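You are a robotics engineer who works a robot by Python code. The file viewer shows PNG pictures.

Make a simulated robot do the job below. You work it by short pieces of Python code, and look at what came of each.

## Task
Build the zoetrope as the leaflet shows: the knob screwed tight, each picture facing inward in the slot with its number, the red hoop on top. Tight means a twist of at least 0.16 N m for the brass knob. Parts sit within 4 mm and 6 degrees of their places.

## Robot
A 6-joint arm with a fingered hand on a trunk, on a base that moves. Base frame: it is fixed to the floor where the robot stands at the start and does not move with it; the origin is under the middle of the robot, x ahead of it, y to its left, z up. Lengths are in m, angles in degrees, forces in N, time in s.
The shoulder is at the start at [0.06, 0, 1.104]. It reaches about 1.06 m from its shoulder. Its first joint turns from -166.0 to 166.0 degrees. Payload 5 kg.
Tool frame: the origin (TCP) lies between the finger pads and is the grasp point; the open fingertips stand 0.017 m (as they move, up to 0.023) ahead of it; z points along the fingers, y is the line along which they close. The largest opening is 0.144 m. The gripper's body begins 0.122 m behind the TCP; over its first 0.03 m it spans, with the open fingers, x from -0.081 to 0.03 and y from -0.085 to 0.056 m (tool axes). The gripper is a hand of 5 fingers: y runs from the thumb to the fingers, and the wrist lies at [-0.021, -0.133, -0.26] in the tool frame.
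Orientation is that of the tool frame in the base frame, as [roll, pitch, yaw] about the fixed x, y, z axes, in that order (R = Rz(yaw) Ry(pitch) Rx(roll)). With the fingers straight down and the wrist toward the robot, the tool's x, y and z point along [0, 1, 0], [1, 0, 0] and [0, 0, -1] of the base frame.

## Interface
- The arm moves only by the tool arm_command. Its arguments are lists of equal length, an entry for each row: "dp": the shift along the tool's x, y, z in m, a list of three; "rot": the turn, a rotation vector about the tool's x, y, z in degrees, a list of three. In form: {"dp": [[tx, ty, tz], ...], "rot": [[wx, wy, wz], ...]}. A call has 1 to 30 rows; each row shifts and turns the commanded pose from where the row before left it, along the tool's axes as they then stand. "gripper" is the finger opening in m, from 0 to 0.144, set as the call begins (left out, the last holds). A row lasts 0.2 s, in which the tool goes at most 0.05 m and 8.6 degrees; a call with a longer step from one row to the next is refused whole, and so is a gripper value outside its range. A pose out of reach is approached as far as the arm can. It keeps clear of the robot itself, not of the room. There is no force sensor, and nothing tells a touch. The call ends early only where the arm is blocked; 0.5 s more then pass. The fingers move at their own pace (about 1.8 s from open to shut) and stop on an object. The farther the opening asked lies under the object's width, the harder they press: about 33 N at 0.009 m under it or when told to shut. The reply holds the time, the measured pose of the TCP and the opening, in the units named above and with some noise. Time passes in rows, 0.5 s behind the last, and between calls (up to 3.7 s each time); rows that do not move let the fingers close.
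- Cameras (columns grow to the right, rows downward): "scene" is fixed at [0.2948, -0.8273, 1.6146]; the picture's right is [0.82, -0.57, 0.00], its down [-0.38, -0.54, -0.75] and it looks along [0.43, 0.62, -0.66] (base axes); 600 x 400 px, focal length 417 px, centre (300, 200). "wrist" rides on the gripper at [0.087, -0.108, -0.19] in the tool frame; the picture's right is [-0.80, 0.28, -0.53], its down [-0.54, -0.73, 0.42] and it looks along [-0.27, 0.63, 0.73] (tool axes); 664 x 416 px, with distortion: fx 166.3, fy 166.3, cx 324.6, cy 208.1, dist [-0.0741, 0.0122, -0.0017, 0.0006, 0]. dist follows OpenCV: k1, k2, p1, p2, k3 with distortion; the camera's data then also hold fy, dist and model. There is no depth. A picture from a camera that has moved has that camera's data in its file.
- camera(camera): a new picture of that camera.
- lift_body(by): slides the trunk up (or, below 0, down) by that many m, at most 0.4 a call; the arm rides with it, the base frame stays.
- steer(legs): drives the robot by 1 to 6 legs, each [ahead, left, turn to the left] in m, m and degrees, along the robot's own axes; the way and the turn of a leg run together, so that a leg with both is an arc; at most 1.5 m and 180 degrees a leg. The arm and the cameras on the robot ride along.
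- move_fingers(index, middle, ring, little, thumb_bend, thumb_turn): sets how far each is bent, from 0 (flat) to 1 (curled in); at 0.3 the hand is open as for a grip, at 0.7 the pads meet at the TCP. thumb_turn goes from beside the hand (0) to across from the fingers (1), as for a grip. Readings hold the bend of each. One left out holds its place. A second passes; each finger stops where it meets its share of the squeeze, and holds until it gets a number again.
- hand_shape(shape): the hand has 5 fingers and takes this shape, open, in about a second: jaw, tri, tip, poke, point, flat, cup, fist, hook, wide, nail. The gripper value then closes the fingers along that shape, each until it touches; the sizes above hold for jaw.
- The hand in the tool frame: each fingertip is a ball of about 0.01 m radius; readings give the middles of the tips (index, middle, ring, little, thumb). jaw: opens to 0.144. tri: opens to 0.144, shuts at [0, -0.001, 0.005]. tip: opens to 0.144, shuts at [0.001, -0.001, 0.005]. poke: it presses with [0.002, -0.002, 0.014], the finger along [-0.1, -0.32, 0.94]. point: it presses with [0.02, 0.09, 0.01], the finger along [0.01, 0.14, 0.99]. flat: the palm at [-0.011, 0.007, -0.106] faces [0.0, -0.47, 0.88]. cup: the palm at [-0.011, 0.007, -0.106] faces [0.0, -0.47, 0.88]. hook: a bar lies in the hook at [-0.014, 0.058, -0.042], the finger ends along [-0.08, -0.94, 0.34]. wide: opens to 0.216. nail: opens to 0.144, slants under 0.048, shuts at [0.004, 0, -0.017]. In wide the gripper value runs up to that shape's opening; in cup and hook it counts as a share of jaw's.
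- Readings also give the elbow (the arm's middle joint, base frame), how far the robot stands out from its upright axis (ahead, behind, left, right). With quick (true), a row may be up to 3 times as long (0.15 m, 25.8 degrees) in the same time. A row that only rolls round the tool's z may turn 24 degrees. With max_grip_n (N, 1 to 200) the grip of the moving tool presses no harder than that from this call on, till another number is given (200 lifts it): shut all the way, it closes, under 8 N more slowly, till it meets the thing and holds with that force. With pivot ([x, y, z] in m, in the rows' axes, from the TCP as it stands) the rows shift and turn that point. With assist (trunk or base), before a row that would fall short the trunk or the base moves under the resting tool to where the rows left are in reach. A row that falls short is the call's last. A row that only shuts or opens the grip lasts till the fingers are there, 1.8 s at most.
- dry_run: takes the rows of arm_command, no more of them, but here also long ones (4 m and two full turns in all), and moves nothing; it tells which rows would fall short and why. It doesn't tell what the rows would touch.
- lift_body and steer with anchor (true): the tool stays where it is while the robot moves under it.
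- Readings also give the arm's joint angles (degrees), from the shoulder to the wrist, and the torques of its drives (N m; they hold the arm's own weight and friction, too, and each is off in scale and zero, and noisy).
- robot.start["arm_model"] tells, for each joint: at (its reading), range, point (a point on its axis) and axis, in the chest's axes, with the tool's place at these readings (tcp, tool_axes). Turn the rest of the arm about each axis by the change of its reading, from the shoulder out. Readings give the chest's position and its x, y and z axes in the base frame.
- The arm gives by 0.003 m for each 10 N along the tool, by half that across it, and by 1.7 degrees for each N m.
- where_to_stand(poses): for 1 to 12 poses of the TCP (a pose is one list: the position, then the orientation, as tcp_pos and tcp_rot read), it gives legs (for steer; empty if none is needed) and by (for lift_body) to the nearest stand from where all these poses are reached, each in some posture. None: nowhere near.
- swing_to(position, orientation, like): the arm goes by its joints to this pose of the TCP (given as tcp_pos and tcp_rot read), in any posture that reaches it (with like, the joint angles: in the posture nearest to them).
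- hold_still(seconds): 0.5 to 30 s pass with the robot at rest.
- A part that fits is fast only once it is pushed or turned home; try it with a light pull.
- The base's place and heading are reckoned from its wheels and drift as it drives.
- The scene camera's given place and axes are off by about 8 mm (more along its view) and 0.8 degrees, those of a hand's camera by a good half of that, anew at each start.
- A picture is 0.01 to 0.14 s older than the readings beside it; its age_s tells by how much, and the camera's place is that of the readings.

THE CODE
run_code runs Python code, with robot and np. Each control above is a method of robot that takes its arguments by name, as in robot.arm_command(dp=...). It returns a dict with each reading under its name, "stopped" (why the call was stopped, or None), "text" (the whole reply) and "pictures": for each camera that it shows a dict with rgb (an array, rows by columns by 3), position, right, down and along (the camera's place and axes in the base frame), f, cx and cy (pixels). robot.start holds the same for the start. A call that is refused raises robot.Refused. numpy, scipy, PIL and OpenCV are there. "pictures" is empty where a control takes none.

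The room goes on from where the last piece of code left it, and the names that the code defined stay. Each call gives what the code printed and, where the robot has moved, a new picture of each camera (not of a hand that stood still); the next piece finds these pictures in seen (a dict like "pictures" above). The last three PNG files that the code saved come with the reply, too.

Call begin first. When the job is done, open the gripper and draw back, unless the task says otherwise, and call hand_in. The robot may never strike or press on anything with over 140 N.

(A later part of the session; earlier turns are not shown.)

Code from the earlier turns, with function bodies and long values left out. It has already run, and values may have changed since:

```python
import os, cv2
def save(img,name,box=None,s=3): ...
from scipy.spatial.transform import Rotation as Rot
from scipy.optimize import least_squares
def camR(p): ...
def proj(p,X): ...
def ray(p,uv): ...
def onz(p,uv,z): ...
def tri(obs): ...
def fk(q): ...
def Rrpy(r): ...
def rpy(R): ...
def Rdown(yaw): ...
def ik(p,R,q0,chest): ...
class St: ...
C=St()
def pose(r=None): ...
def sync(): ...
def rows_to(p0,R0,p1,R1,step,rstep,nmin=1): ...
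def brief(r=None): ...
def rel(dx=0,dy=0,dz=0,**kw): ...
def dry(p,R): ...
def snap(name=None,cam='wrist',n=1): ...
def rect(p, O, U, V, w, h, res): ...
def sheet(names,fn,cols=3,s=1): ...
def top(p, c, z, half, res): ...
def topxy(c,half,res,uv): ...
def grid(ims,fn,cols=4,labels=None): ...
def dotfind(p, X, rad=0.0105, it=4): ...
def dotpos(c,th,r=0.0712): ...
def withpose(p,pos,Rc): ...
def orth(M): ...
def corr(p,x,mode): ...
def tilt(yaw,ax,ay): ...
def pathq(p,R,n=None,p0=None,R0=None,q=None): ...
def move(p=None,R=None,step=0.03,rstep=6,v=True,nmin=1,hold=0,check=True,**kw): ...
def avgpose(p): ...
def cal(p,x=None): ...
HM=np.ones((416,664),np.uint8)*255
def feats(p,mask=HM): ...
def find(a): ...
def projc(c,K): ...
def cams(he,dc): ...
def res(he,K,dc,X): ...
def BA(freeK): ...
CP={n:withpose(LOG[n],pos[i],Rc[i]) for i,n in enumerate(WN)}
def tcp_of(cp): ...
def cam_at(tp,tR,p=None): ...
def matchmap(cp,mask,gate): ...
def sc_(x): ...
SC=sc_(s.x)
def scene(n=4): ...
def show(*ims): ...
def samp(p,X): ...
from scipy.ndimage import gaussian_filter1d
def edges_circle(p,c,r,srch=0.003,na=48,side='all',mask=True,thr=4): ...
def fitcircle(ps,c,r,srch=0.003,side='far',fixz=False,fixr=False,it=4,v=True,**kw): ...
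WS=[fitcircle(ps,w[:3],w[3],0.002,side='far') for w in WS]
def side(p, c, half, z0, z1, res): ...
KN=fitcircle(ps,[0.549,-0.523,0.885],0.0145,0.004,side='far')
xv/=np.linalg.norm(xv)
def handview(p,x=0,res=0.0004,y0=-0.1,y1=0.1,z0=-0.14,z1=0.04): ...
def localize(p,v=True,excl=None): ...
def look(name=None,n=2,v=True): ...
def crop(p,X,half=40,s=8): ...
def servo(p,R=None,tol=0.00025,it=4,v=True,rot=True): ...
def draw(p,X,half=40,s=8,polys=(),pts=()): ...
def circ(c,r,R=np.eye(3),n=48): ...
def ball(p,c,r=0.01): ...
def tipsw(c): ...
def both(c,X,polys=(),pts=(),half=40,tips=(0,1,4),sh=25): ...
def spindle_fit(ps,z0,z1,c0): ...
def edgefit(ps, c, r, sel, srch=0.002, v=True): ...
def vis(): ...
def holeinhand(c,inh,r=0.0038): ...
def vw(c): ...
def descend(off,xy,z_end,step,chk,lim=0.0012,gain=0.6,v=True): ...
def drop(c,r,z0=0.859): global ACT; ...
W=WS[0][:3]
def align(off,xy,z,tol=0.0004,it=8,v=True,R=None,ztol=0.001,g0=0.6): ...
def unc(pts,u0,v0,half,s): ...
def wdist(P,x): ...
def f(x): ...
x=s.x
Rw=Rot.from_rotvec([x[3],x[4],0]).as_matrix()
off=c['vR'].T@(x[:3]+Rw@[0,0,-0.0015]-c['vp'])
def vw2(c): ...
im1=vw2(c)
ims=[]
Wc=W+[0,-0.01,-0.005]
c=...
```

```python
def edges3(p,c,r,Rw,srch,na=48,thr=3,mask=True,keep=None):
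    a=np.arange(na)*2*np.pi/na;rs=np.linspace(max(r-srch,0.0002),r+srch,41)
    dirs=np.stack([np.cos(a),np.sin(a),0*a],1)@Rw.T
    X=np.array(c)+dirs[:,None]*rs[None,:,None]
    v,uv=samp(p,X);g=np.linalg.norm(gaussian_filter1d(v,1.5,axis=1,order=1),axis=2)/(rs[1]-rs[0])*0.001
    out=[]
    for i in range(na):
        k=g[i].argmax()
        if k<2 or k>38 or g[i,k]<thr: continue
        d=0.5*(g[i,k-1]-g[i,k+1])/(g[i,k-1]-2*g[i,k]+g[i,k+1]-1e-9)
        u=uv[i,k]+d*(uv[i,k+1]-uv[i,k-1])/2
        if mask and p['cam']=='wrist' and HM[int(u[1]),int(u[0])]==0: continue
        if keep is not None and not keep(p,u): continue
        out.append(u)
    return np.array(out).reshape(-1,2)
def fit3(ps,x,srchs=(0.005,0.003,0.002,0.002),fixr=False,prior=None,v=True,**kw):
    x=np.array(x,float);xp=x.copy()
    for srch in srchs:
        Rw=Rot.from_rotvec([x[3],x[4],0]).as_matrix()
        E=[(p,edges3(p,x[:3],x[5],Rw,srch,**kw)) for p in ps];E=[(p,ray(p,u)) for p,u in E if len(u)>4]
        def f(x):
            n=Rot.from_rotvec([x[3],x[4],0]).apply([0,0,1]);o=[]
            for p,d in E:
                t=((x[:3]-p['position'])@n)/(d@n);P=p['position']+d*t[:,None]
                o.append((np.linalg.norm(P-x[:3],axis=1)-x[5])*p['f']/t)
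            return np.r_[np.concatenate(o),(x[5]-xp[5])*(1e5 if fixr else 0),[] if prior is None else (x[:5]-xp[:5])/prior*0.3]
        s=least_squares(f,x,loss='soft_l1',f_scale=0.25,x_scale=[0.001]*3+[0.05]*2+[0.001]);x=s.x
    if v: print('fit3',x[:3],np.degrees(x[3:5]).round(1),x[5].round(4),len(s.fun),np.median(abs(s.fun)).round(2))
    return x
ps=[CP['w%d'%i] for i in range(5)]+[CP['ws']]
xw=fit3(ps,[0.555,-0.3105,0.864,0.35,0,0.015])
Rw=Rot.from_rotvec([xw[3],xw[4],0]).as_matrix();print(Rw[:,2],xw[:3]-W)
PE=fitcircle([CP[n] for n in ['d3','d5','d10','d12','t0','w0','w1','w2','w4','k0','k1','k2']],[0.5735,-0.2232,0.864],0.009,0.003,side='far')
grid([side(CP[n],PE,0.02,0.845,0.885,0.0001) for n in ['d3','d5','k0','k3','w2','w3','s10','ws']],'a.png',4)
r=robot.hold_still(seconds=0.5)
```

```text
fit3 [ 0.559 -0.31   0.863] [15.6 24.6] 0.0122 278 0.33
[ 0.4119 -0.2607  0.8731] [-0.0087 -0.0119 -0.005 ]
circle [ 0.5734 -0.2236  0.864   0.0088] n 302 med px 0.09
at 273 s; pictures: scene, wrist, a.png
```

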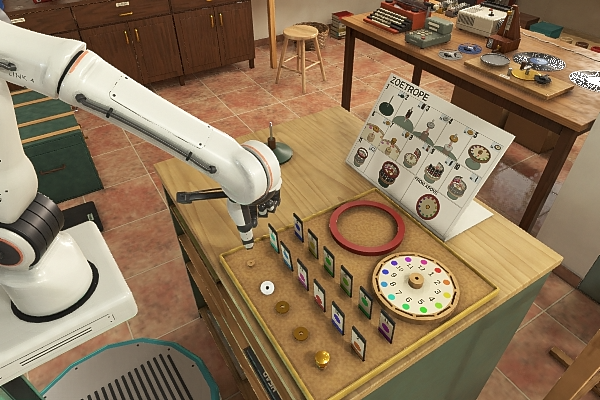

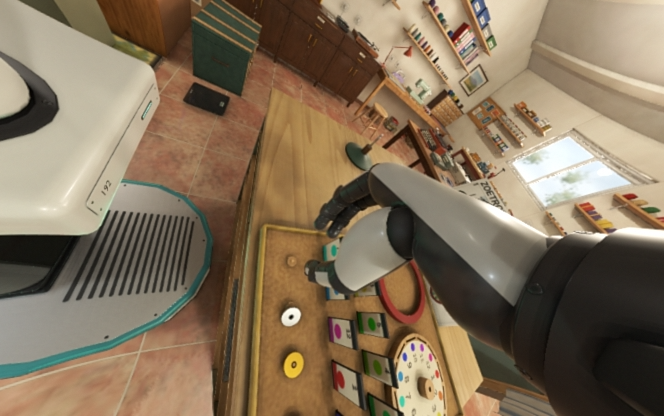

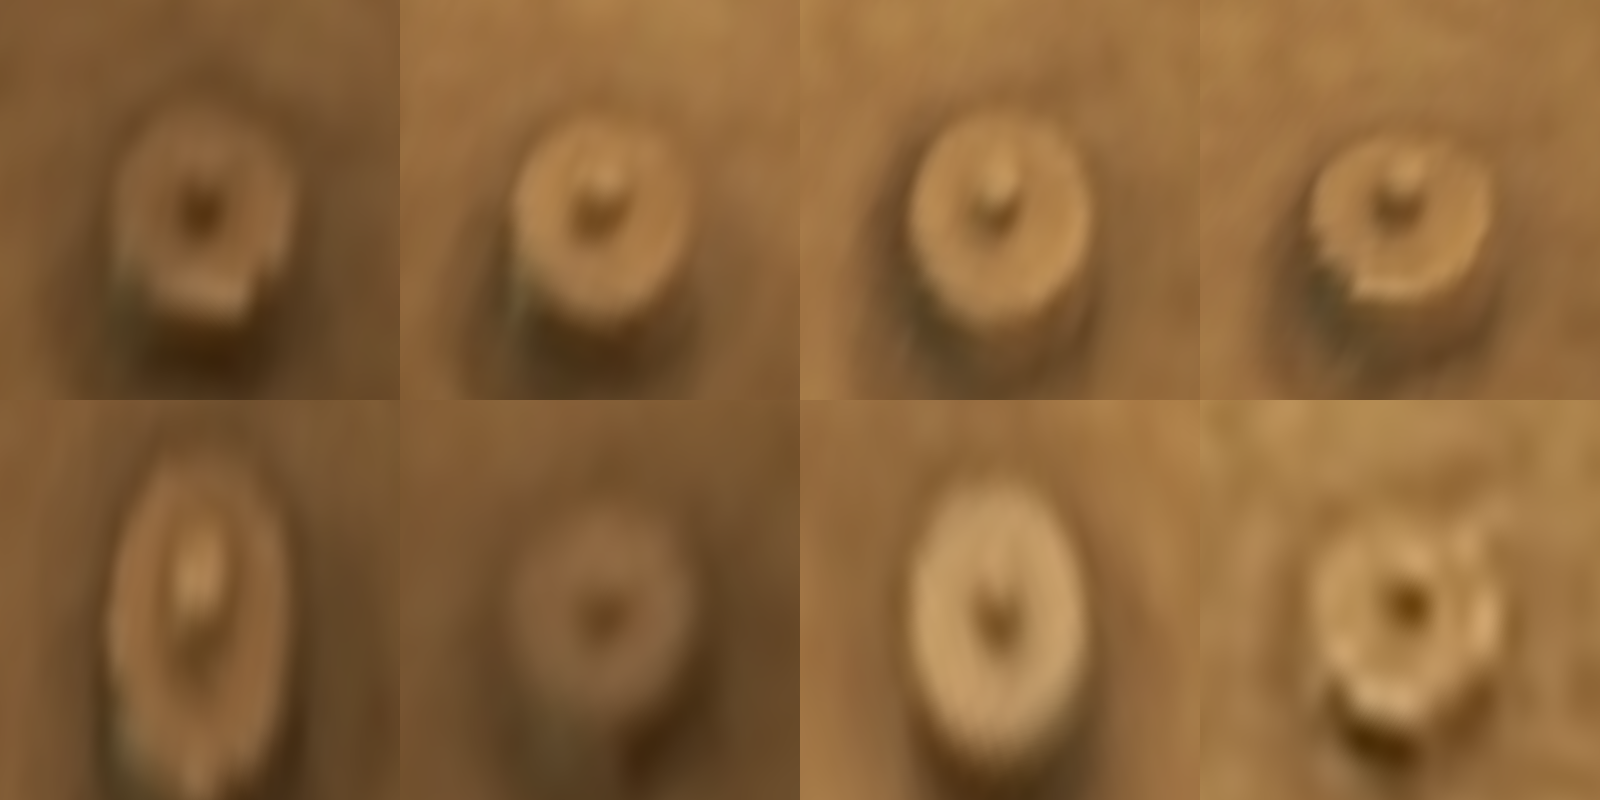

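```python
uv=[(268,263),(269,268),(265,272),(257,260),(272,265),(249,264)]
obs=[(p,proj(p,np.r_[topxy(Wc,0.035,0.00014,u)[0],0.863])[0]) for p,u in zip(ps,uv)]
Xh,e=tri(obs);print(Xh,e)
xw=fit3(ps,np.r_[Xh,0.45,0,0.0155],srchs=(0.004,0.003,0.002,0.002))
Rw=Rot.from_rotvec([xw[3],xw[4],0]).as_matrix();print(Rw[:,2],xw[:3]-W)
grid([draw(p,xw[:3],20,12,[(circ(xw,0.015,Rw),(0,255,0)),(circ(xw[:3]-0.004*Rw[:,2],0.015,Rw),(255,0,0)),(circ(np.r_[W[:2],0.864],0.009),(0,0,255))]) for p in ps],'a.png',3)
r=robot.hold_still(seconds=0.5)
```

```text
[ 0.5641 -0.3106  0.867 ] [[0.0, 0.1], [0.0, -0.0], [-0.1, -0.2], [-0.0, 0.1], [0.1, 0.0], [-0.1, 0.0]]
fit3 [ 0.5642 -0.3109  0.8665] [27.5 -9. ] 0.0153 287 0.14
[-0.1502 -0.4599  0.8752] [-0.0035 -0.0128 -0.0015]
at 274 s; pictures: scene, wrist, a.png
```

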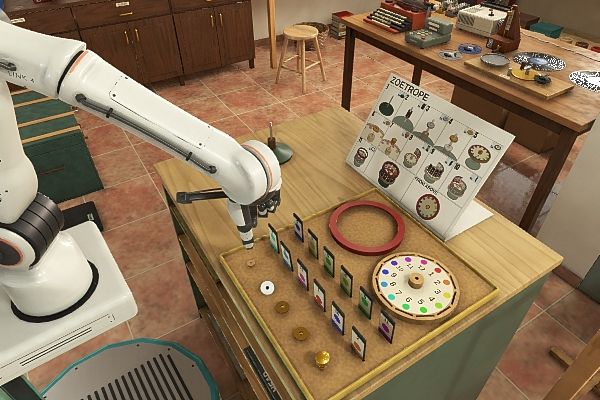

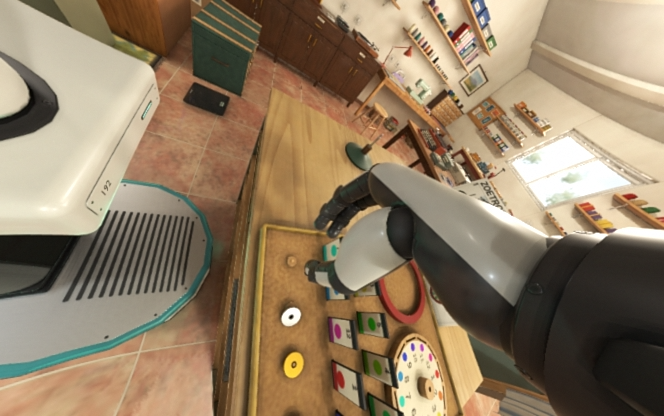

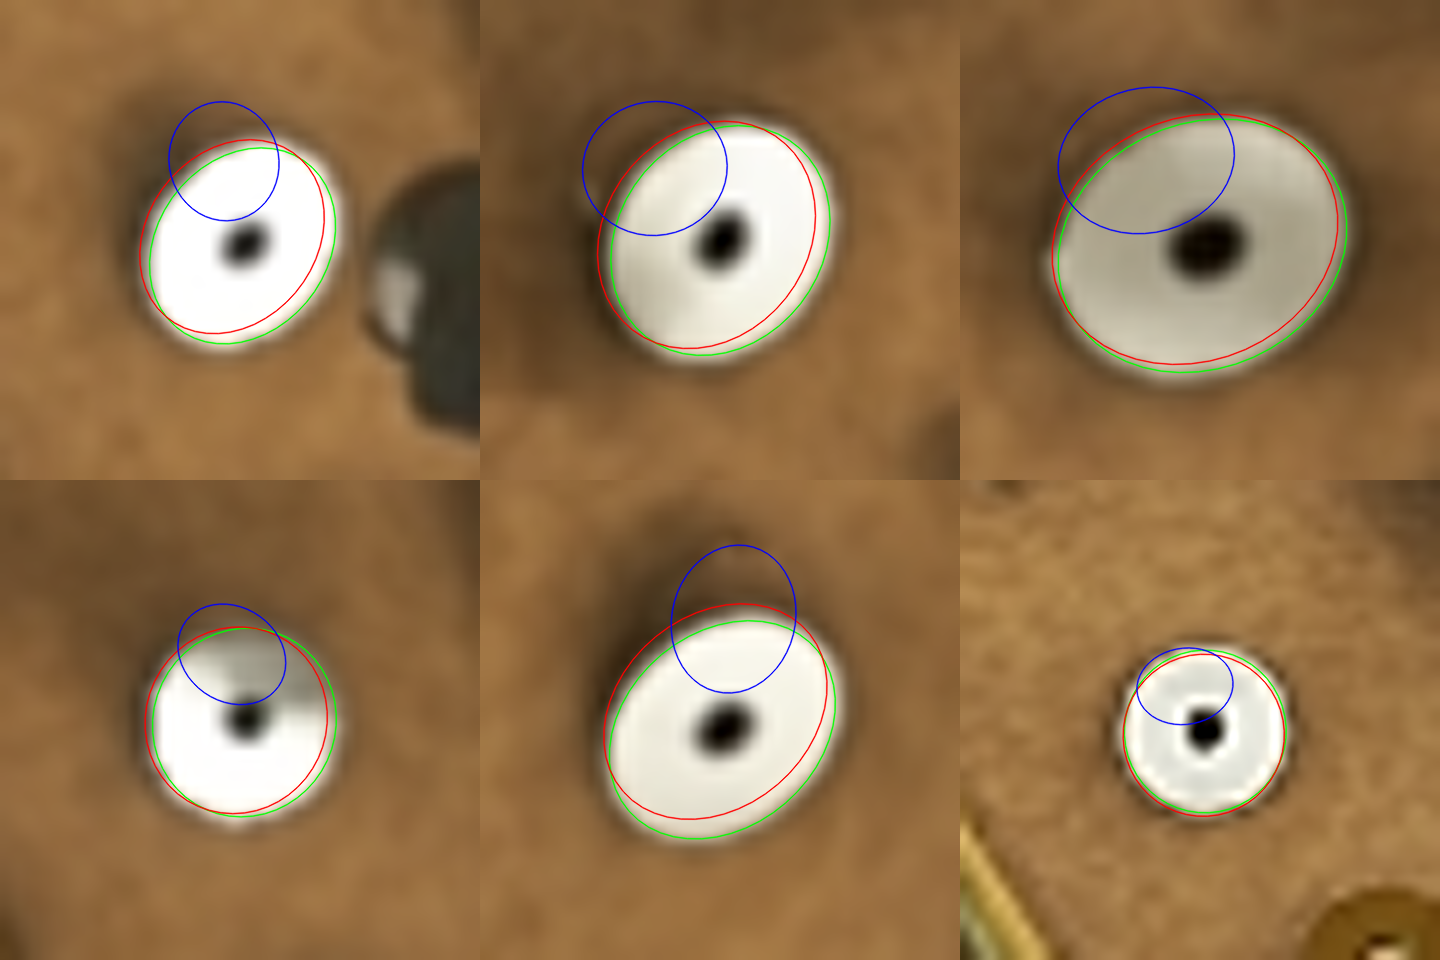

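```python
move([0.58,-0.40,1.08],90)
r=robot.hand_shape(shape='nail');C.last=r
P=SC['position']+0.27*ray(SC,[(330,200)])[0]
def Rview(a,roll=0):
    z=np.cos(np.radians(a))*SC['down']+np.sin(np.radians(a))*SC['right'];z-=xv*(z@xv);z/=np.linalg.norm(z)
    return np.stack([xv,np.cross(z,xv),z],1)@Rot.from_rotvec([0,np.radians(roll),0]).as_matrix()
move(P,Rview(42))
ims=[];lab=[]
def hv(p,x=0.003):
    return handview(p,x=x,res=0.00018,y0=-0.08,y1=0.08,z0=-0.06,z1=0.02)
for g in [0.046,0.036,0.028,0.02]:
    move(gripper=g,hold=6,v=False);ims.append(hv(scene(3)));lab.append(g);print(g,C.last['fingertips'])
grid(ims,'a.png',2,lab)
```

```text
t 276.1 tcp [0.5804, -0.3993, 1.0773] [179.8, 0.1, 89.9] err mm [ 0.4  0.7 -2.7] deg [-0.1 -0.2 -0.1] gap 0.0412 q [53.6, -0.8, 0.0, 110.1, 20.7, 62.0, -88.6] 
t 281.4 tcp [0.4184, -0.6732, 1.4382] [135.3, 40.2, 49.3] err mm [-1.9 -0.7 -2.6] deg [0.1  0.05 0.41] gap 0.1395 q [82.9, -8.4, 0.0, 92.0, 59.9, 44.9, -123.8] 
0.046 [[0.0021, 0.0325, -0.016], [-0.0125, -0.0058, -0.0672], [-0.0355, -0.0096, -0.0781], [-0.0516, -0.0117, -0.0875], [0.002, -0.0341, -0.0163]]
0.036 [[0.0029, 0.0289, -0.0159], [-0.0121, -0.0064, -0.0671], [-0.0355, -0.0096, -0.0781], [-0.051, -0.012, -0.0881], [0.002, -0.0288, -0.0167]]
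0.028 [[0.0025, 0.0243, -0.0154], [-0.0121, -0.0064, -0.0671], [-0.0353, -0.0097, -0.0786], [-0.0521, -0.0122, -0.0877], [0.0036, -0.0246, -0.0183]]
0.02 [[0.0042, 0.0211, -0.0151], [-0.0121, -0.0064, -0.0671], [-0.0353, -0.0097, -0.0791], [-0.0523, -0.011, -0.0883], [0.0028, -0.0209, -0.0183]]
at 291 s; pictures: scene, wrist, a.png
```

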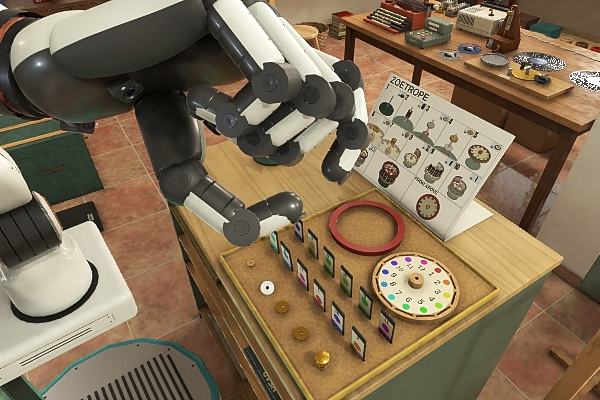

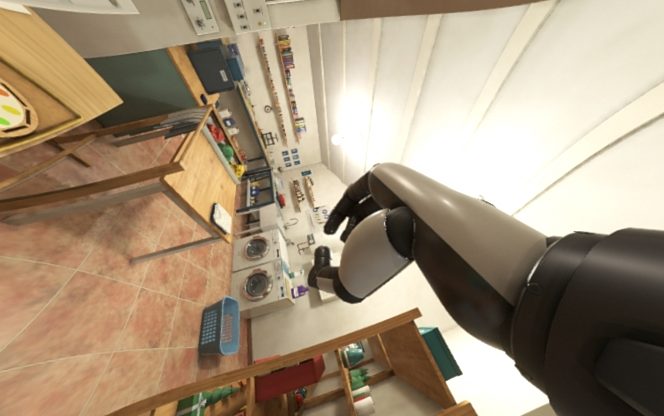

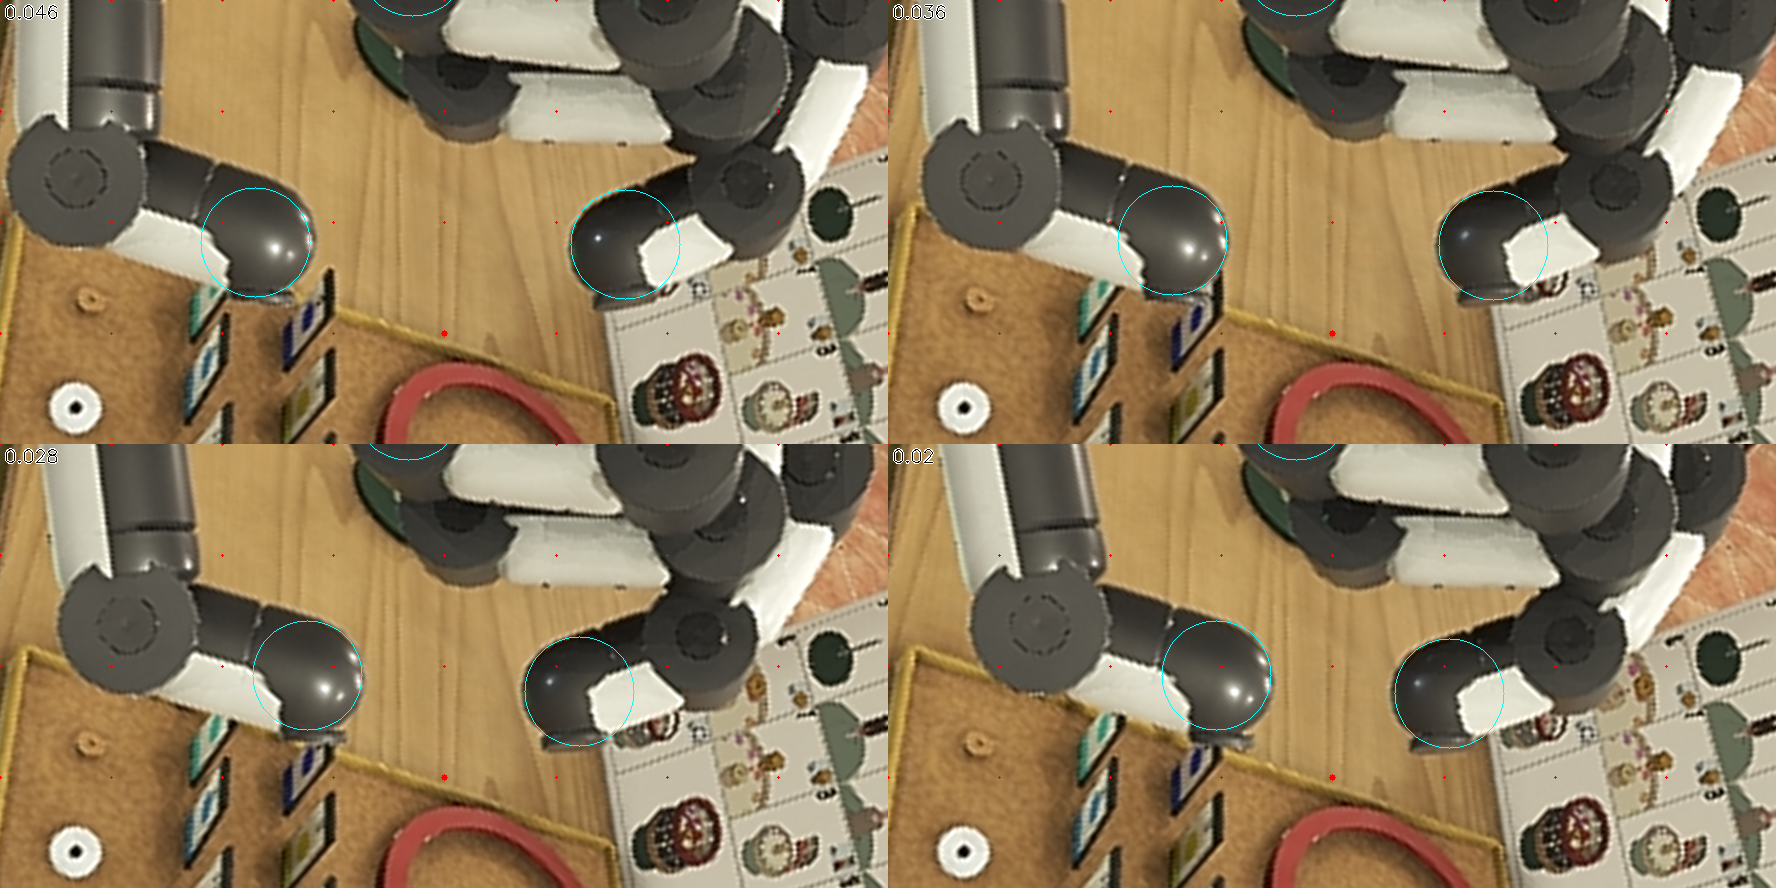

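```python
move(gripper=0.04,hold=6,v=False)
HV=[scene(3)]
P2=SC['position']+0.40*ray(SC,[(330,200)])[0]
for ang in [-90,-60,-45,45,60,90]:
    for a in [0,30,60]:
        R=Rview(a)@Rot.from_rotvec([0,0,np.radians(ang)]).as_matrix()
        Q=pathq(P2,R);print(ang,a,Q[-1].round(2),Q[:,7].max().round(3),np.abs(Q[:,5]).min().round())
```

```text
-90 0 [  53.73   33.52    0.     22.71  -69.36  154.24 -172.      0.04] 0.043 57.0
-90 30 [  60.27   12.38    0.     54.03  -25.45  108.98 -162.97    0.  ] 0.0 55.0
-90 60 [  64.88   -5.91    0.     84.69    5.57   73.12 -172.      0.05] 0.049 52.0
-60 0 [  55.7    31.11    0.     23.29  -49.58  132.25 -131.54    0.  ] 0.0 52.0
-60 30 [  65.22    0.67    0.     73.37   -1.18   80.4  -135.25    0.  ] 0.0 52.0
-60 60 [  75.68   -7.33    0.     91.83   35.1    71.28 -172.      0.03] 0.027 52.0
-45 0 [  55.27   17.32    0.     46.64  -36.16  104.46 -103.35    0.  ] 0.0 50.0
-45 30 [  66.48   -4.79    0.     82.68    8.67   66.13 -122.95    0.  ] 0.0 50.0
-45 60 [  79.17   -8.99    0.     98.31   50.07   68.89 -172.      0.02] 0.018 52.0
45 0 [ 38.29   0.59   0.    85.76 -90.09  78.35  28.16   0.  ] 0.0 18.0
45 30 [ 47.67 -17.9    0.   113.71  96.46 -36.09 -84.8    0.  ] 0.0 6.0
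45 60 [  68.35  -19.82    0.    128.71  152.08   41.41 -172.      0.02] 0.017 33.0
60 0 [  35.99    4.48    0.     83.54 -100.46   90.15   39.81    0.  ] 0.0 12.0
60 30 [ 42.85 -14.87   0.   112.05 100.82 -52.42 -66.93   0.  ] 0.0 7.0
60 60 [  66.67  -19.39    0.    130.41  164.     43.07 -171.69    0.03] 0.034 28.0
90 0 [  34.07   15.63    0.     71.88  141.8  -117.    -49.91    0.  ] 0.0 9.0
90 30 [ 36.52  -6.03   0.   102.64 118.09 -80.75 -38.01   0.  ] 0.0 8.0
90 60 [  71.44  -22.07    0.    127.34  164.     24.5  -134.82    0.1 ] 0.103 20.0
at 293 s; pictures: scene, wrist
```

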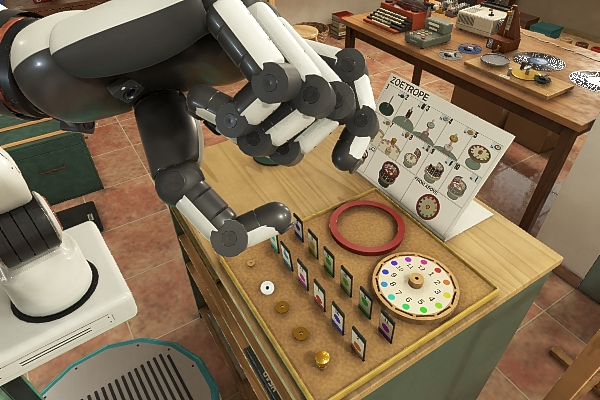

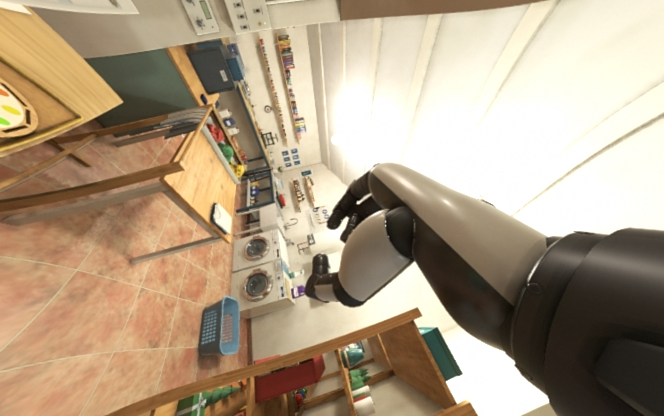

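```python
move(P2,Rview(30));HV.append(scene(3))
move(P2,Rview(30)@Rot.from_rotvec([0,0,np.radians(-90)]).as_matrix())
p=scene(3);HV.append(p)
def handview2(p,y=0.02,res=0.00025,x0=-0.1,x1=0.06,z0=-0.16,z1=0.02):
    tp,tR=p['tp'],p['tR']
    im=rect(p,tp+tR@[x0,y,z0],tR[:,0],tR[:,2],x1-x0,z1-z0,res).copy()
    for x in np.arange(x0,x1,0.02):
        for z in np.arange(z0,z1,0.02): cv2.circle(im,(int(round((x-x0)/res)),int(round((z-z0)/res))),4 if abs(x)+abs(z)<1e-6 else 2,(255,0,0),-1)
    return im
im1=handview2(p);im2=handview(HV[1],x=-0.04,res=0.00025,z0=-0.16,z1=0.02)
r=robot.hand_shape(shape='tri');C.last=r;move(gripper=0.02,hold=6,v=False);im3=handview2(scene(3))
r=robot.hand_shape(shape='nail');C.last=r;move(gripper=0.04,hold=6,v=False)
h=min(im1.shape[0],im2.shape[0]);show(np.hstack([im1[:h],im2[:h],im3[:h]]))
move(P2,Rview(30));move([0.58,-0.42,1.05],110)
```

```text
t 294.5 tcp [0.4859, -0.5936, 1.3567] [146.8, 40.6, 48.5] err mm [ 0.3  4.2 -0.1] deg [-0.45  0.03 -0.07] gap 0.0397 q [61.8, -18.0, 0.0, 106.4, 17.5, 20.7, -71.1] 
t 298.5 tcp [0.4867, -0.5956, 1.3556] [-134.7, 24.6, 161.5] err mm [ 1.1  2.2 -1.2] deg [-0.12 -0.11  0.03] gap 0.0397 q [60.0, 11.5, 0.0, 55.3, -25.1, 107.9, -162.3] 
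t 310.4 tcp [0.4868, -0.5982, 1.3556] [147.1, 40.2, 48.9] err mm [ 1.2 -0.4 -1.2] deg [ 0.   -0.06  0.14] gap 0.0394 q [62.2, -17.5, 0.0, 105.8, 19.0, 21.5, -72.9] 
t 313.4 tcp [0.5812, -0.419, 1.0503] [-179.8, 0.1, 110.3] err mm [1.2 1.  0.3] deg [-0.16  0.15  0.3 ] gap 0.0394 q [56.4, 10.1, 0.0, 101.0, 18.1, 76.9, -114.5]
at 313 s; pictures: scene, wrist
```

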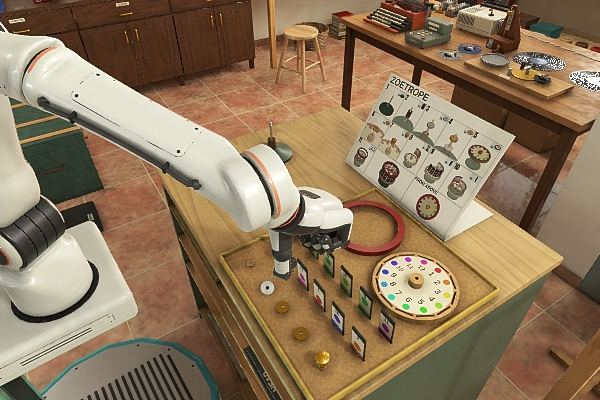

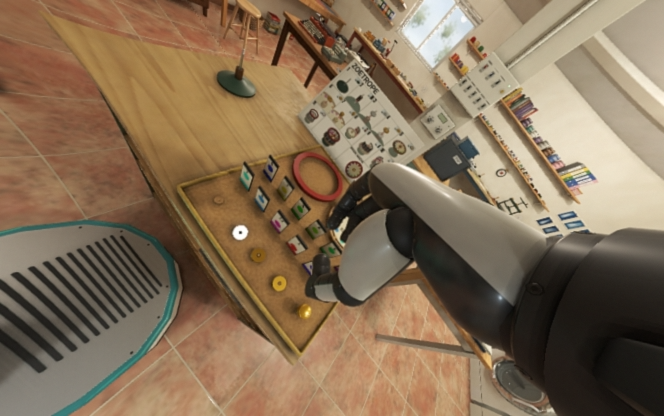

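View /workdir/runs/start0/a.png

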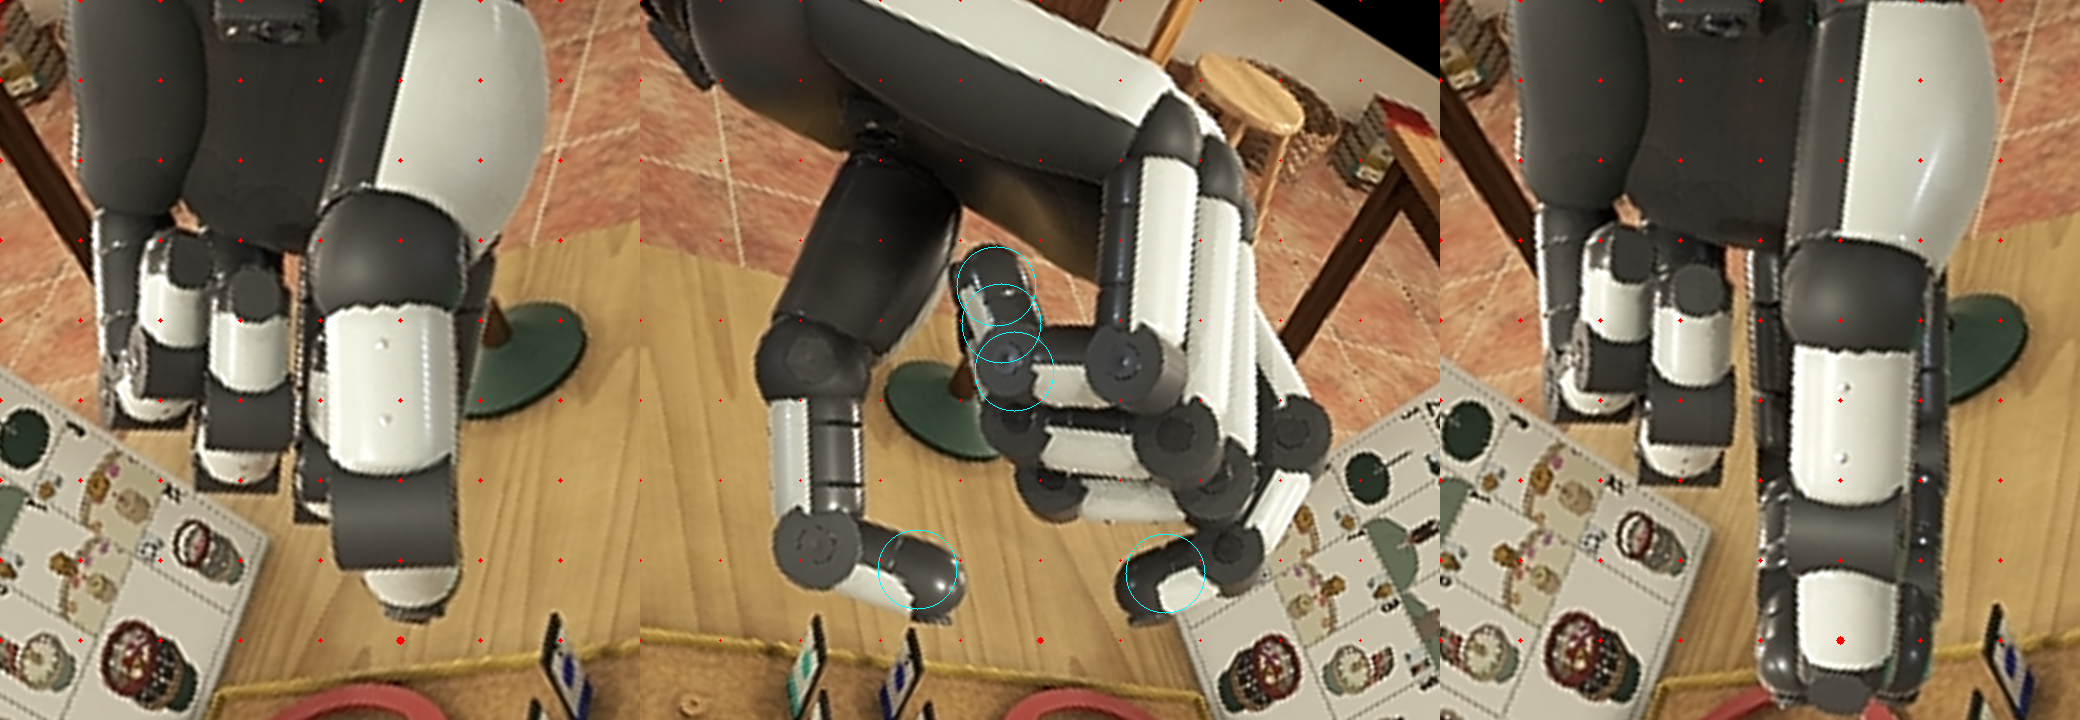

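```python
def cardR(x): # x: top centre(3), yaw(deg of outward/back normal), lean, roll ; columns: width dir, back normal, down
    return Rdown(x[3]+90)@Rot.from_rotvec(np.radians([x[4],x[5],0])).as_matrix()
def segedges(p,A,B,n,srch=2.5,thr=3,mask=True):
    # edge points near the projected segment; returns t, pixel, normal
    t=(np.arange(n)+0.5)/n;P=A+t[:,None]*(B-A);u=proj(p,P);u2=proj(p,P+(B-A)*0.01);d=u2-u;d/=np.linalg.norm(d,axis=1,keepdims=True)+1e-12
    nn=np.stack([-d[:,1],d[:,0]],1);s=np.linspace(-srch,srch,41);uv=(u[:,None]+nn[:,None]*s[None,:,None]).astype(np.float32)
    v=cv2.remap(p['rgb'].astype(np.float32),uv[...,0],uv[...,1],cv2.INTER_CUBIC)
    g=np.linalg.norm(gaussian_filter1d(v,1.5,axis=1,order=1),axis=2)/(s[1]-s[0]);out=[];H,W_=p['rgb'].shape[:2]
    for i in range(n):
        k=g[i].argmax()
        if k<2 or k>38 or g[i,k]<thr or not(5<u[i,0]<W_-5 and 5<u[i,1]<H-5): continue
        if mask and p['cam']=='wrist' and HM[int(u[i,1]),int(u[i,0])]==0: continue
        dd=0.5*(g[i,k-1]-g[i,k+1])/(g[i,k-1]-2*g[i,k]+g[i,k+1]-1e-9)
        out.append((t[i],u[i]+nn[i]*(s[k]+dd*(s[1]-s[0])),nn[i]))
    return out
def cardsil(p,c,R,w,th,z0,z1,top=True,bottom=False):
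    # silhouette edges in card coords (unit x,y signs)
    e=R.T@(p['position']-c);out=[]
    vis={('x',1):e[0]>w/2,('x',-1):e[0]<-w/2,('y',1):e[1]>th/2,('y',-1):e[1]<-th/2}
    for sx in(1,-1):
        for sy in(1,-1):
            if vis[('x',sx)]!=vis[('y',sy)]: out.append(([sx,sy,z0],[sx,sy,z1],12))
    for sy in(1,-1):
        if top and not vis[('y',sy)]: out.append(([-0.85,sy,0],[0.85,sy,0],10))
        if bottom and vis[('y',sy)]: out.append(([-0.85,sy,bottom],[0.85,sy,bottom],10))
    return [(np.array(a,float),np.array(b,float),n) for a,b,n in out]
def fitcard(ps,x,dims,free_dims=False,prior=(0.003,)*3+(2,2,1),srchs=(2.5,1.5,1.2),z1=0.06,v=True,**kw):
    x=np.r_[x,dims].astype(float);xp=x.copy()
    for srch in srchs:
        R=cardR(x);D=[]
        for p in ps:
            if (x[:3]-p['position'])@p['along']<0.08: continue
            L=[];U=[];N=[]
            for a,b,n in cardsil(p,x[:3],R,x[6],x[7],0.003,z1):
                sc=np.array([x[6]/2,x[7]/2,1])
                for t,u,nn in segedges(p,x[:3]+R@(a*sc),x[:3]+R@(b*sc),n,srch,**kw): L.append(a+t*(b-a));U.append(u);N.append(nn)
            if L: D.append((p,np.array(L),np.array(U),np.array(N)))
        def f(x):
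            R=cardR(x);sc=np.array([x[6]/2,x[7]/2,1])
            return np.r_[np.concatenate([((proj(p,x[:3]+(L*sc)@R.T)-U)*N).sum(1) for p,L,U,N in D]),(x[:6]-xp[:6])/np.array(prior)*0.3,(x[6:]-xp[6:])*(10 if free_dims else 1e5)]
        s=least_squares(f,x,loss='cauchy',f_scale=0.3,x_scale=[0.001]*3+[1]*3+[0.001]*2);x=s.x
    if v: print('card',x.round(4),len(s.fun),np.median(abs(s.fun)).round(2))
    return x
rowd=np.array([-0.0764,-0.997,0])
ps=[CP[n] for n in ['k0','k1','k2','k3','d2','d3','d4','d5','d7','d8','d9','d12','t0','t3','t7','w1','w2','w3','L2']]
CARD={}
for row,p0 in [([7,8,12,1,10,2],[0.6455,-0.2125,0.9235]),([9,3,5,4,6,11],[0.7166,-0.218,0.9235])]:
    for i,k in enumerate(row):
        print(k,end=' ');CARD[k]=fitcard(ps,np.r_[p0+rowd*0.066*i,-4.4,0,0],[0.036,0.003],free_dims=True)
print(tri([(SC,(221.5,255.5)),(CP['w4'],(262,226.5)),(CP['d10'],(101,194))]))
show(np.vstack([rect(CP[n],[0.545,-0.16,0.862],rowd,[-0.997,0.0764,0],0.42,0.04,0.0003) for n in ['d3','d4','d9','d10','w0','w1','w2','w4','ws']]))
r=robot.hold_still(seconds=0.5)
```

```text
7 card [ 0.644  -0.2129  0.9331 -5.557  -2.3824 -0.2485  0.0371  0.0003] 472 0.31
8 card [ 0.6384 -0.2796  0.9202 -3.7849 -3.5375  0.9593  0.035   0.001 ] 518 0.34
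12 card [ 0.6333 -0.3455  0.9208 -4.4073 -3.5839  0.2878  0.0357  0.0007] 517 0.24
1 card [ 0.6282 -0.4113  0.9208 -4.4501 -5.0937  0.3273  0.0381  0.0006] 469 0.45
10 card [ 0.6253 -0.477   0.9292 -3.7821 -3.206   0.4895  0.0373  0.0039] 473 0.25
2 card [ 0.6204 -0.5428  0.9288 -4.095  -2.9818  0.4873  0.0371  0.0039] 482 0.24
9 card [ 0.716  -0.2166  0.929  -7.6516  0.0293 -2.6092  0.0363  0.0017] 518 0.33
3 card [ 0.712  -0.2831  0.9285 -5.61    1.2403 -0.5822  0.0376  0.0007] 546 0.36
5 card [ 0.7051 -0.3505  0.9286 -4.2841 -3.052   0.1923  0.038   0.0039] 544 0.26
4 card [ 0.7    -0.4163  0.929  -4.5965 -3.4311  0.3291  0.0377  0.0039] 481 0.21
6 card [ 0.6951 -0.4824  0.9292 -4.7134 -2.866   0.3382  0.0383  0.0037] 421 0.26
11 card [ 0.6901 -0.5483  0.9287 -4.42   -2.6601  0.3153  0.0385  0.0037] 401 0.25
(array([ 0.5258, -0.1612,  0.8632]), [[-1.5, 0.2], [2.4, -0.3], [1.3, 1.6]])
at 314 s; pictures: scene, wrist, a.png
```

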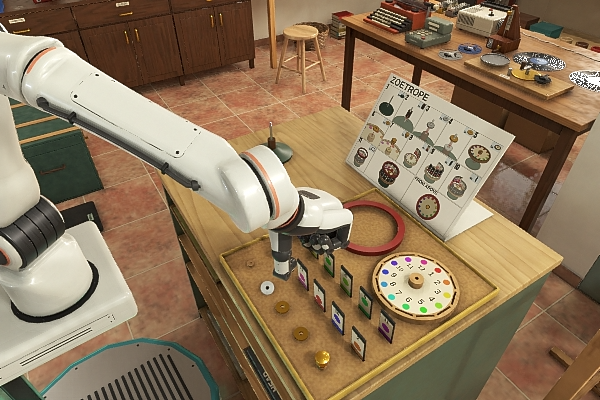

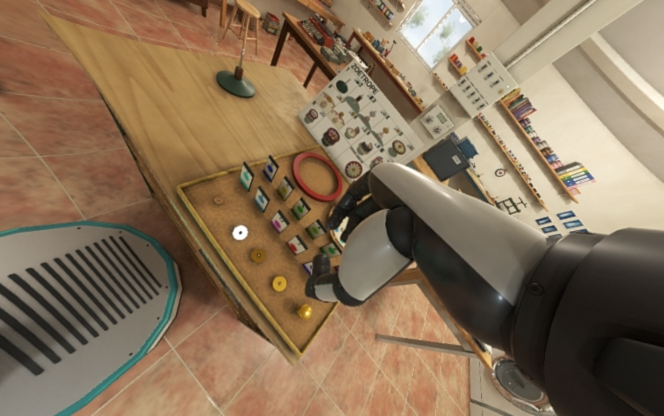

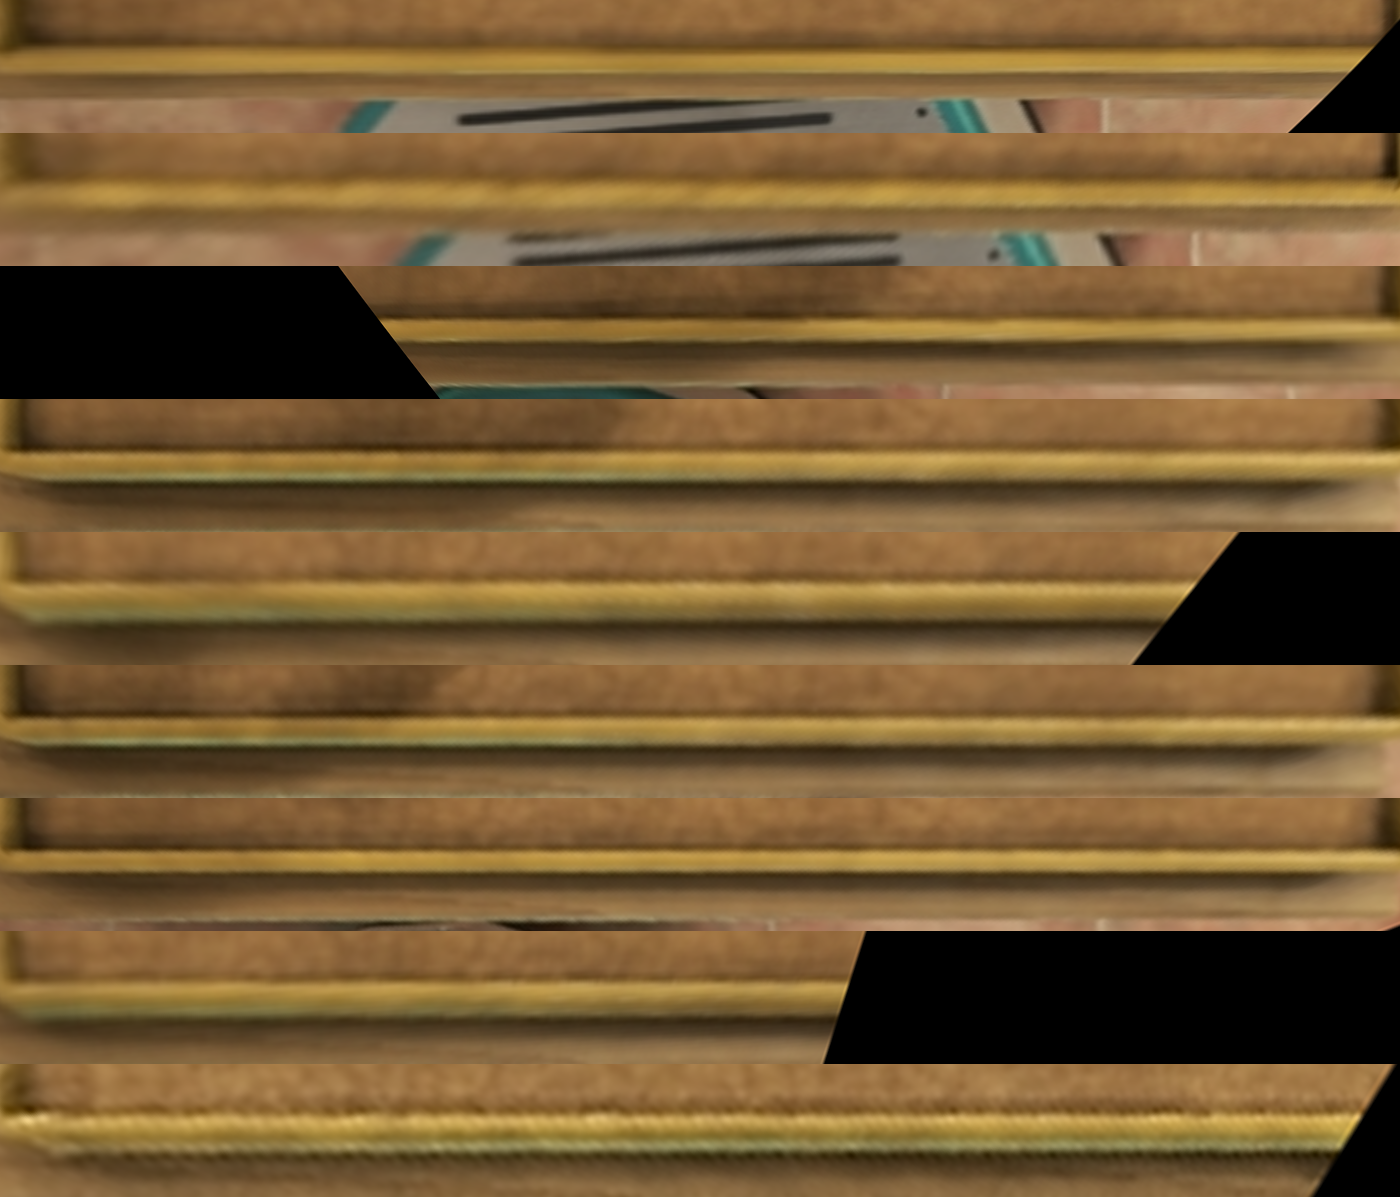

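```python
for row,p0,i0 in [([7,8,12,1,10,2],[0.6253,-0.477,0.929],4),([9,3,5,4,6,11],[0.700,-0.4163,0.929],3)]:
    for i,k in enumerate(row):
        print(k,end=' ');CARD[k]=fitcard(ps,np.r_[p0+rowd*0.0661*(i-i0),-4.4,-3,0],[0.038,0.0039],srchs=(1.5,1.2,1.2))
def handmodel(shape,gap):
    S=[]
    def ch(pts,rs):
        for a,b,ra,rb in zip(pts[:-1],pts[1:],rs[:-1],rs[1:]):
            for t in np.linspace(0,1,6): S.append(np.r_[np.array(a)*(1-t)+np.array(b)*t,ra*(1-t)+rb*t])
    ch([(-0.069,0.03,-0.12),(-0.064,0.024,-0.064),(-0.058,-0.007,-0.064)],[0.012,0.013,0.011])
    ch([(-0.043,0.043,-0.11),(-0.041,0.034,-0.049),(-0.038,-0.005,-0.052)],[0.012,0.013,0.011])
    ch([(-0.065,0.03,-0.12),(-0.06,-0.04,-0.16)],[0.018,0.022]);ch([(0.012,0.052,-0.10),(-0.043,0.043,-0.11)],[0.014,0.014])
    h=gap/2
    if shape=='tri': ch([(-0.016,0.05,-0.10),(-0.015,0.053+0.7*h,-0.046),(-0.014,0.032+h,-0.008),(-0.0125,0.0098+h,0.0055)],[0.012,0.013,0.011,0.0095])
    else: ch([(-0.016,0.05,-0.10),(-0.016,0.046,-0.041),(-0.014,0.003,-0.040)],[0.012,0.013,0.011])
    if shape=='nail':
        ch([(0.012,0.052,-0.10),(0.008,0.058+0.7*h,-0.056),(0.005,0.033+h,-0.026),(0.003,0.010+h,-0.016)],[0.012,0.012,0.011,0.010])
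        ch([(0.005,-0.03,-0.13),(-0.002,-0.05-0.6*h,-0.077),(-0.001,-0.043-h,-0.027),(0.002,-0.011-h,-0.017)],[0.022,0.016,0.014,0.010])
    else:
        xi=0.012 if shape=='tri' else 0.0005
        ch([(0.012,0.052,-0.10),(0.011,0.036+0.7*h,-0.05),(xi,0.022+h,-0.015),(xi,0.0098+h,0.0058)],[0.012,0.012,0.011,0.0095])
        ch([(0.005,-0.03,-0.13),(-0.002,-0.043-0.5*h,-0.073),(-0.001,-0.022-h,-0.025),(0,-0.0108-h,0.004)],[0.022,0.016,0.014,0.010])
    return np.array(S)
def dbox(P,c,R,half): return np.linalg.norm(np.maximum(np.abs((P-c)@R)-half,0),axis=1)
def dcyl(P,c,r,z0,z1): return np.hypot(np.maximum(np.linalg.norm(P[:,:2]-c[:2],axis=1)-r,0),np.maximum(np.maximum(z0-P[:,2],P[:,2]-z1),0))
INTRAY=set(range(1,13));THINGS={'w0':(np.array([0.5642,-0.3109]),0.016,0.856,0.874),'w1':(WS[1],0.015,0.856,0.868),'w2':(WS[2],0.015,0.856,0.868),'knob':(KN,0.014,0.856,0.889),'ped0':(W,0.009,0.856,0.866),'pedx':(PE,0.009,0.856,0.866)}
def clear(p,R,shape,gap,skip=(),n=3):
    M=handmodel(shape,gap);P=p+M[:,:3]@R.T;o={}
    for k in INTRAY:
        if k in skip: continue
        Rk=cardR(CARD[k]);o[k]=(dbox(P,CARD[k][:3]+Rk[:,2]*0.037,Rk,np.array([0.019,0.002,0.037]))-M[:,3]).min()
    for k,t in THINGS.items():
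        if k not in skip: o[k]=(dcyl(P,*t)-M[:,3]).min()
    Rt=Rot.from_euler('z',-4.4,degrees=True).as_matrix()
    o['rim']=(dbox(P,np.array([0.5265,-0.16,0.85])+rowd*0.21,Rt,np.array([0.003,0.21,0.012]))-M[:,3]).min()
    o['rim2']=(dbox(P,np.array([0.5265,-0.16,0.85])+rowd*0.42+Rt[:,0]*0.23,Rt,np.array([0.23,0.003,0.012]))-M[:,3]).min()
    return [(k,round(float(v)*1000,1)) for k,v in sorted(o.items(),key=lambda kv:kv[1])[:n]]
for nm_,w in [('w0',xw),('w1',WS[1]),('w2',WS[2])]:
    for y in [-10,0,20,40,60,72,90,110,130,150,170]:
        R=Rdown(y);print(nm_,y,clear(np.r_[w[:2],0.853]-R@[0.003,0,0],R,'nail',0.04,skip=[nm_]))
```

```text
7 card [ 0.6453 -0.2139  0.9289 -4.9529 -2.7792 -0.089   0.038   0.0039] 487 0.25
8 card [ 0.6403 -0.2792  0.9285 -4.4775 -2.948   0.27    0.038   0.0039] 528 0.27
12 card [ 0.6353 -0.3454  0.929  -4.4712 -3.0075  0.3034  0.038   0.0039] 525 0.26
1 card [ 0.6302 -0.4111  0.9288 -4.4309 -2.9826  0.1134  0.038   0.0039] 475 0.31
10 card [ 0.6252 -0.4771  0.9291 -4.31   -3.127   0.5247  0.038   0.0039] 474 0.27
2 card [ 0.6204 -0.543   0.9288 -4.464  -3.0552  0.6383  0.038   0.0039] 482 0.25
9 card [ 0.7151 -0.219   0.9284 -5.3899 -3.8982  1.126   0.038   0.0039] 528 0.28
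3 card [ 0.7098 -0.2851  0.9294 -3.8102 -3.0868  1.266   0.038   0.0039] 541 0.29
5 card [ 0.705  -0.3504  0.9288 -4.2829 -3.1659  0.1996  0.038   0.0039] 544 0.26
4 card [ 0.7    -0.4164  0.929  -4.9003 -3.3055  0.278   0.038   0.0039] 481 0.2
6 card [ 0.695  -0.4823  0.9291 -4.6022 -3.0814  0.5252  0.038   0.0039] 421 0.25
11 card [ 0.6901 -0.5483  0.9283 -4.4571 -2.6523  0.3167  0.038   0.0039] 402 0.26
w0 -10 [('w1', -2.4), ('ped0', -0.2), ('pedx', 7.0)]
w0 0 [('w1', -2.7), ('ped0', 0.5), ('pedx', 9.3)]
w0 20 [('ped0', 3.6), ('w1', 3.9), ('rim', 10.4)]
w0 40 [('rim', 3.3), (12, 6.5), ('ped0', 7.8)]
w0 60 [(12, -6.6), ('rim', 1.6), ('ped0', 12.3)]
w0 72 [(12, -10.6), ('rim', 0.8), ('ped0', 14.6)]
w0 90 [(8, -4.0), ('rim', 0.7), (12, 8.3)]
w0 110 [(8, -3.1), ('rim', 1.7), ('ped0', 6.1)]
w0 130 [(12, -6.9), ('ped0', 1.9), ('rim', 4.4)]
w0 150 [(12, -10.1), ('ped0', -1.0), ('w1', 1.4)]
w0 170 [(8, -11.5), ('w1', -4.5), ('ped0', -1.6)]
w1 -10 [('w0', -10.4), ('ped0', 0.4), ('w2', 2.3)]
w1 0 [('w0', -10.4), ('ped0', 1.4), ('w2', 2.7)]
w1 20 [('w0', -1.6), ('rim', 12.1), ('w2', 13.1)]
w1 40 [('rim', 4.1), (1, 4.2), ('w0', 16.3)]
w1 60 [(1, -8.9), ('rim', 1.7), ('w2', 22.1)]
w1 72 [(1, -10.3), ('rim', 1.6), (12, 11.4)]
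w1 90 [(12, -8.3), ('rim', 1.4), (1, 7.0)]
w1 110 [(12, -5.4), ('rim', 2.1), (1, 3.9)]
w1 130 [(1, -9.2), ('rim', 5.1), (12, 8.8)]
w1 150 [(1, -9.5), (12, -0.1), ('w0', 1.1)]
w1 170 [(12, -12.8), ('w0', -7.8), ('w2', -2.6)]
w2 -10 [('knob', -9.3), ('w1', -2.6), ('rim', 27.0)]
w2 0 [('knob', -8.1), ('w1', -2.0), ('rim', 27.7)]
w2 20 [('knob', -0.7), ('w1', 9.6), ('rim', 12.2)]
w2 40 [('knob', 2.0), ('rim', 4.1), (10, 5.1)]
w2 60 [(10, -8.9), ('rim', 1.8), ('knob', 3.2)]
w2 72 [(10, -12.0), ('rim', 1.6), ('knob', 8.9)]
w2 90 [(1, 0.5), ('rim', 1.5), (10, 2.7)]
w2 110 [(1, -5.5), ('rim', 2.2), (10, 3.8)]
w2 130 [(10, -9.3), ('rim', 5.1), (1, 9.0)]
w2 150 [(10, -13.0), ('knob', 0.4), (1, 2.6)]
w2 170 [('knob', -14.0), (1, -7.9), (10, -4.6)]
at 314 s; pictures: none, as the robot has not moved
```

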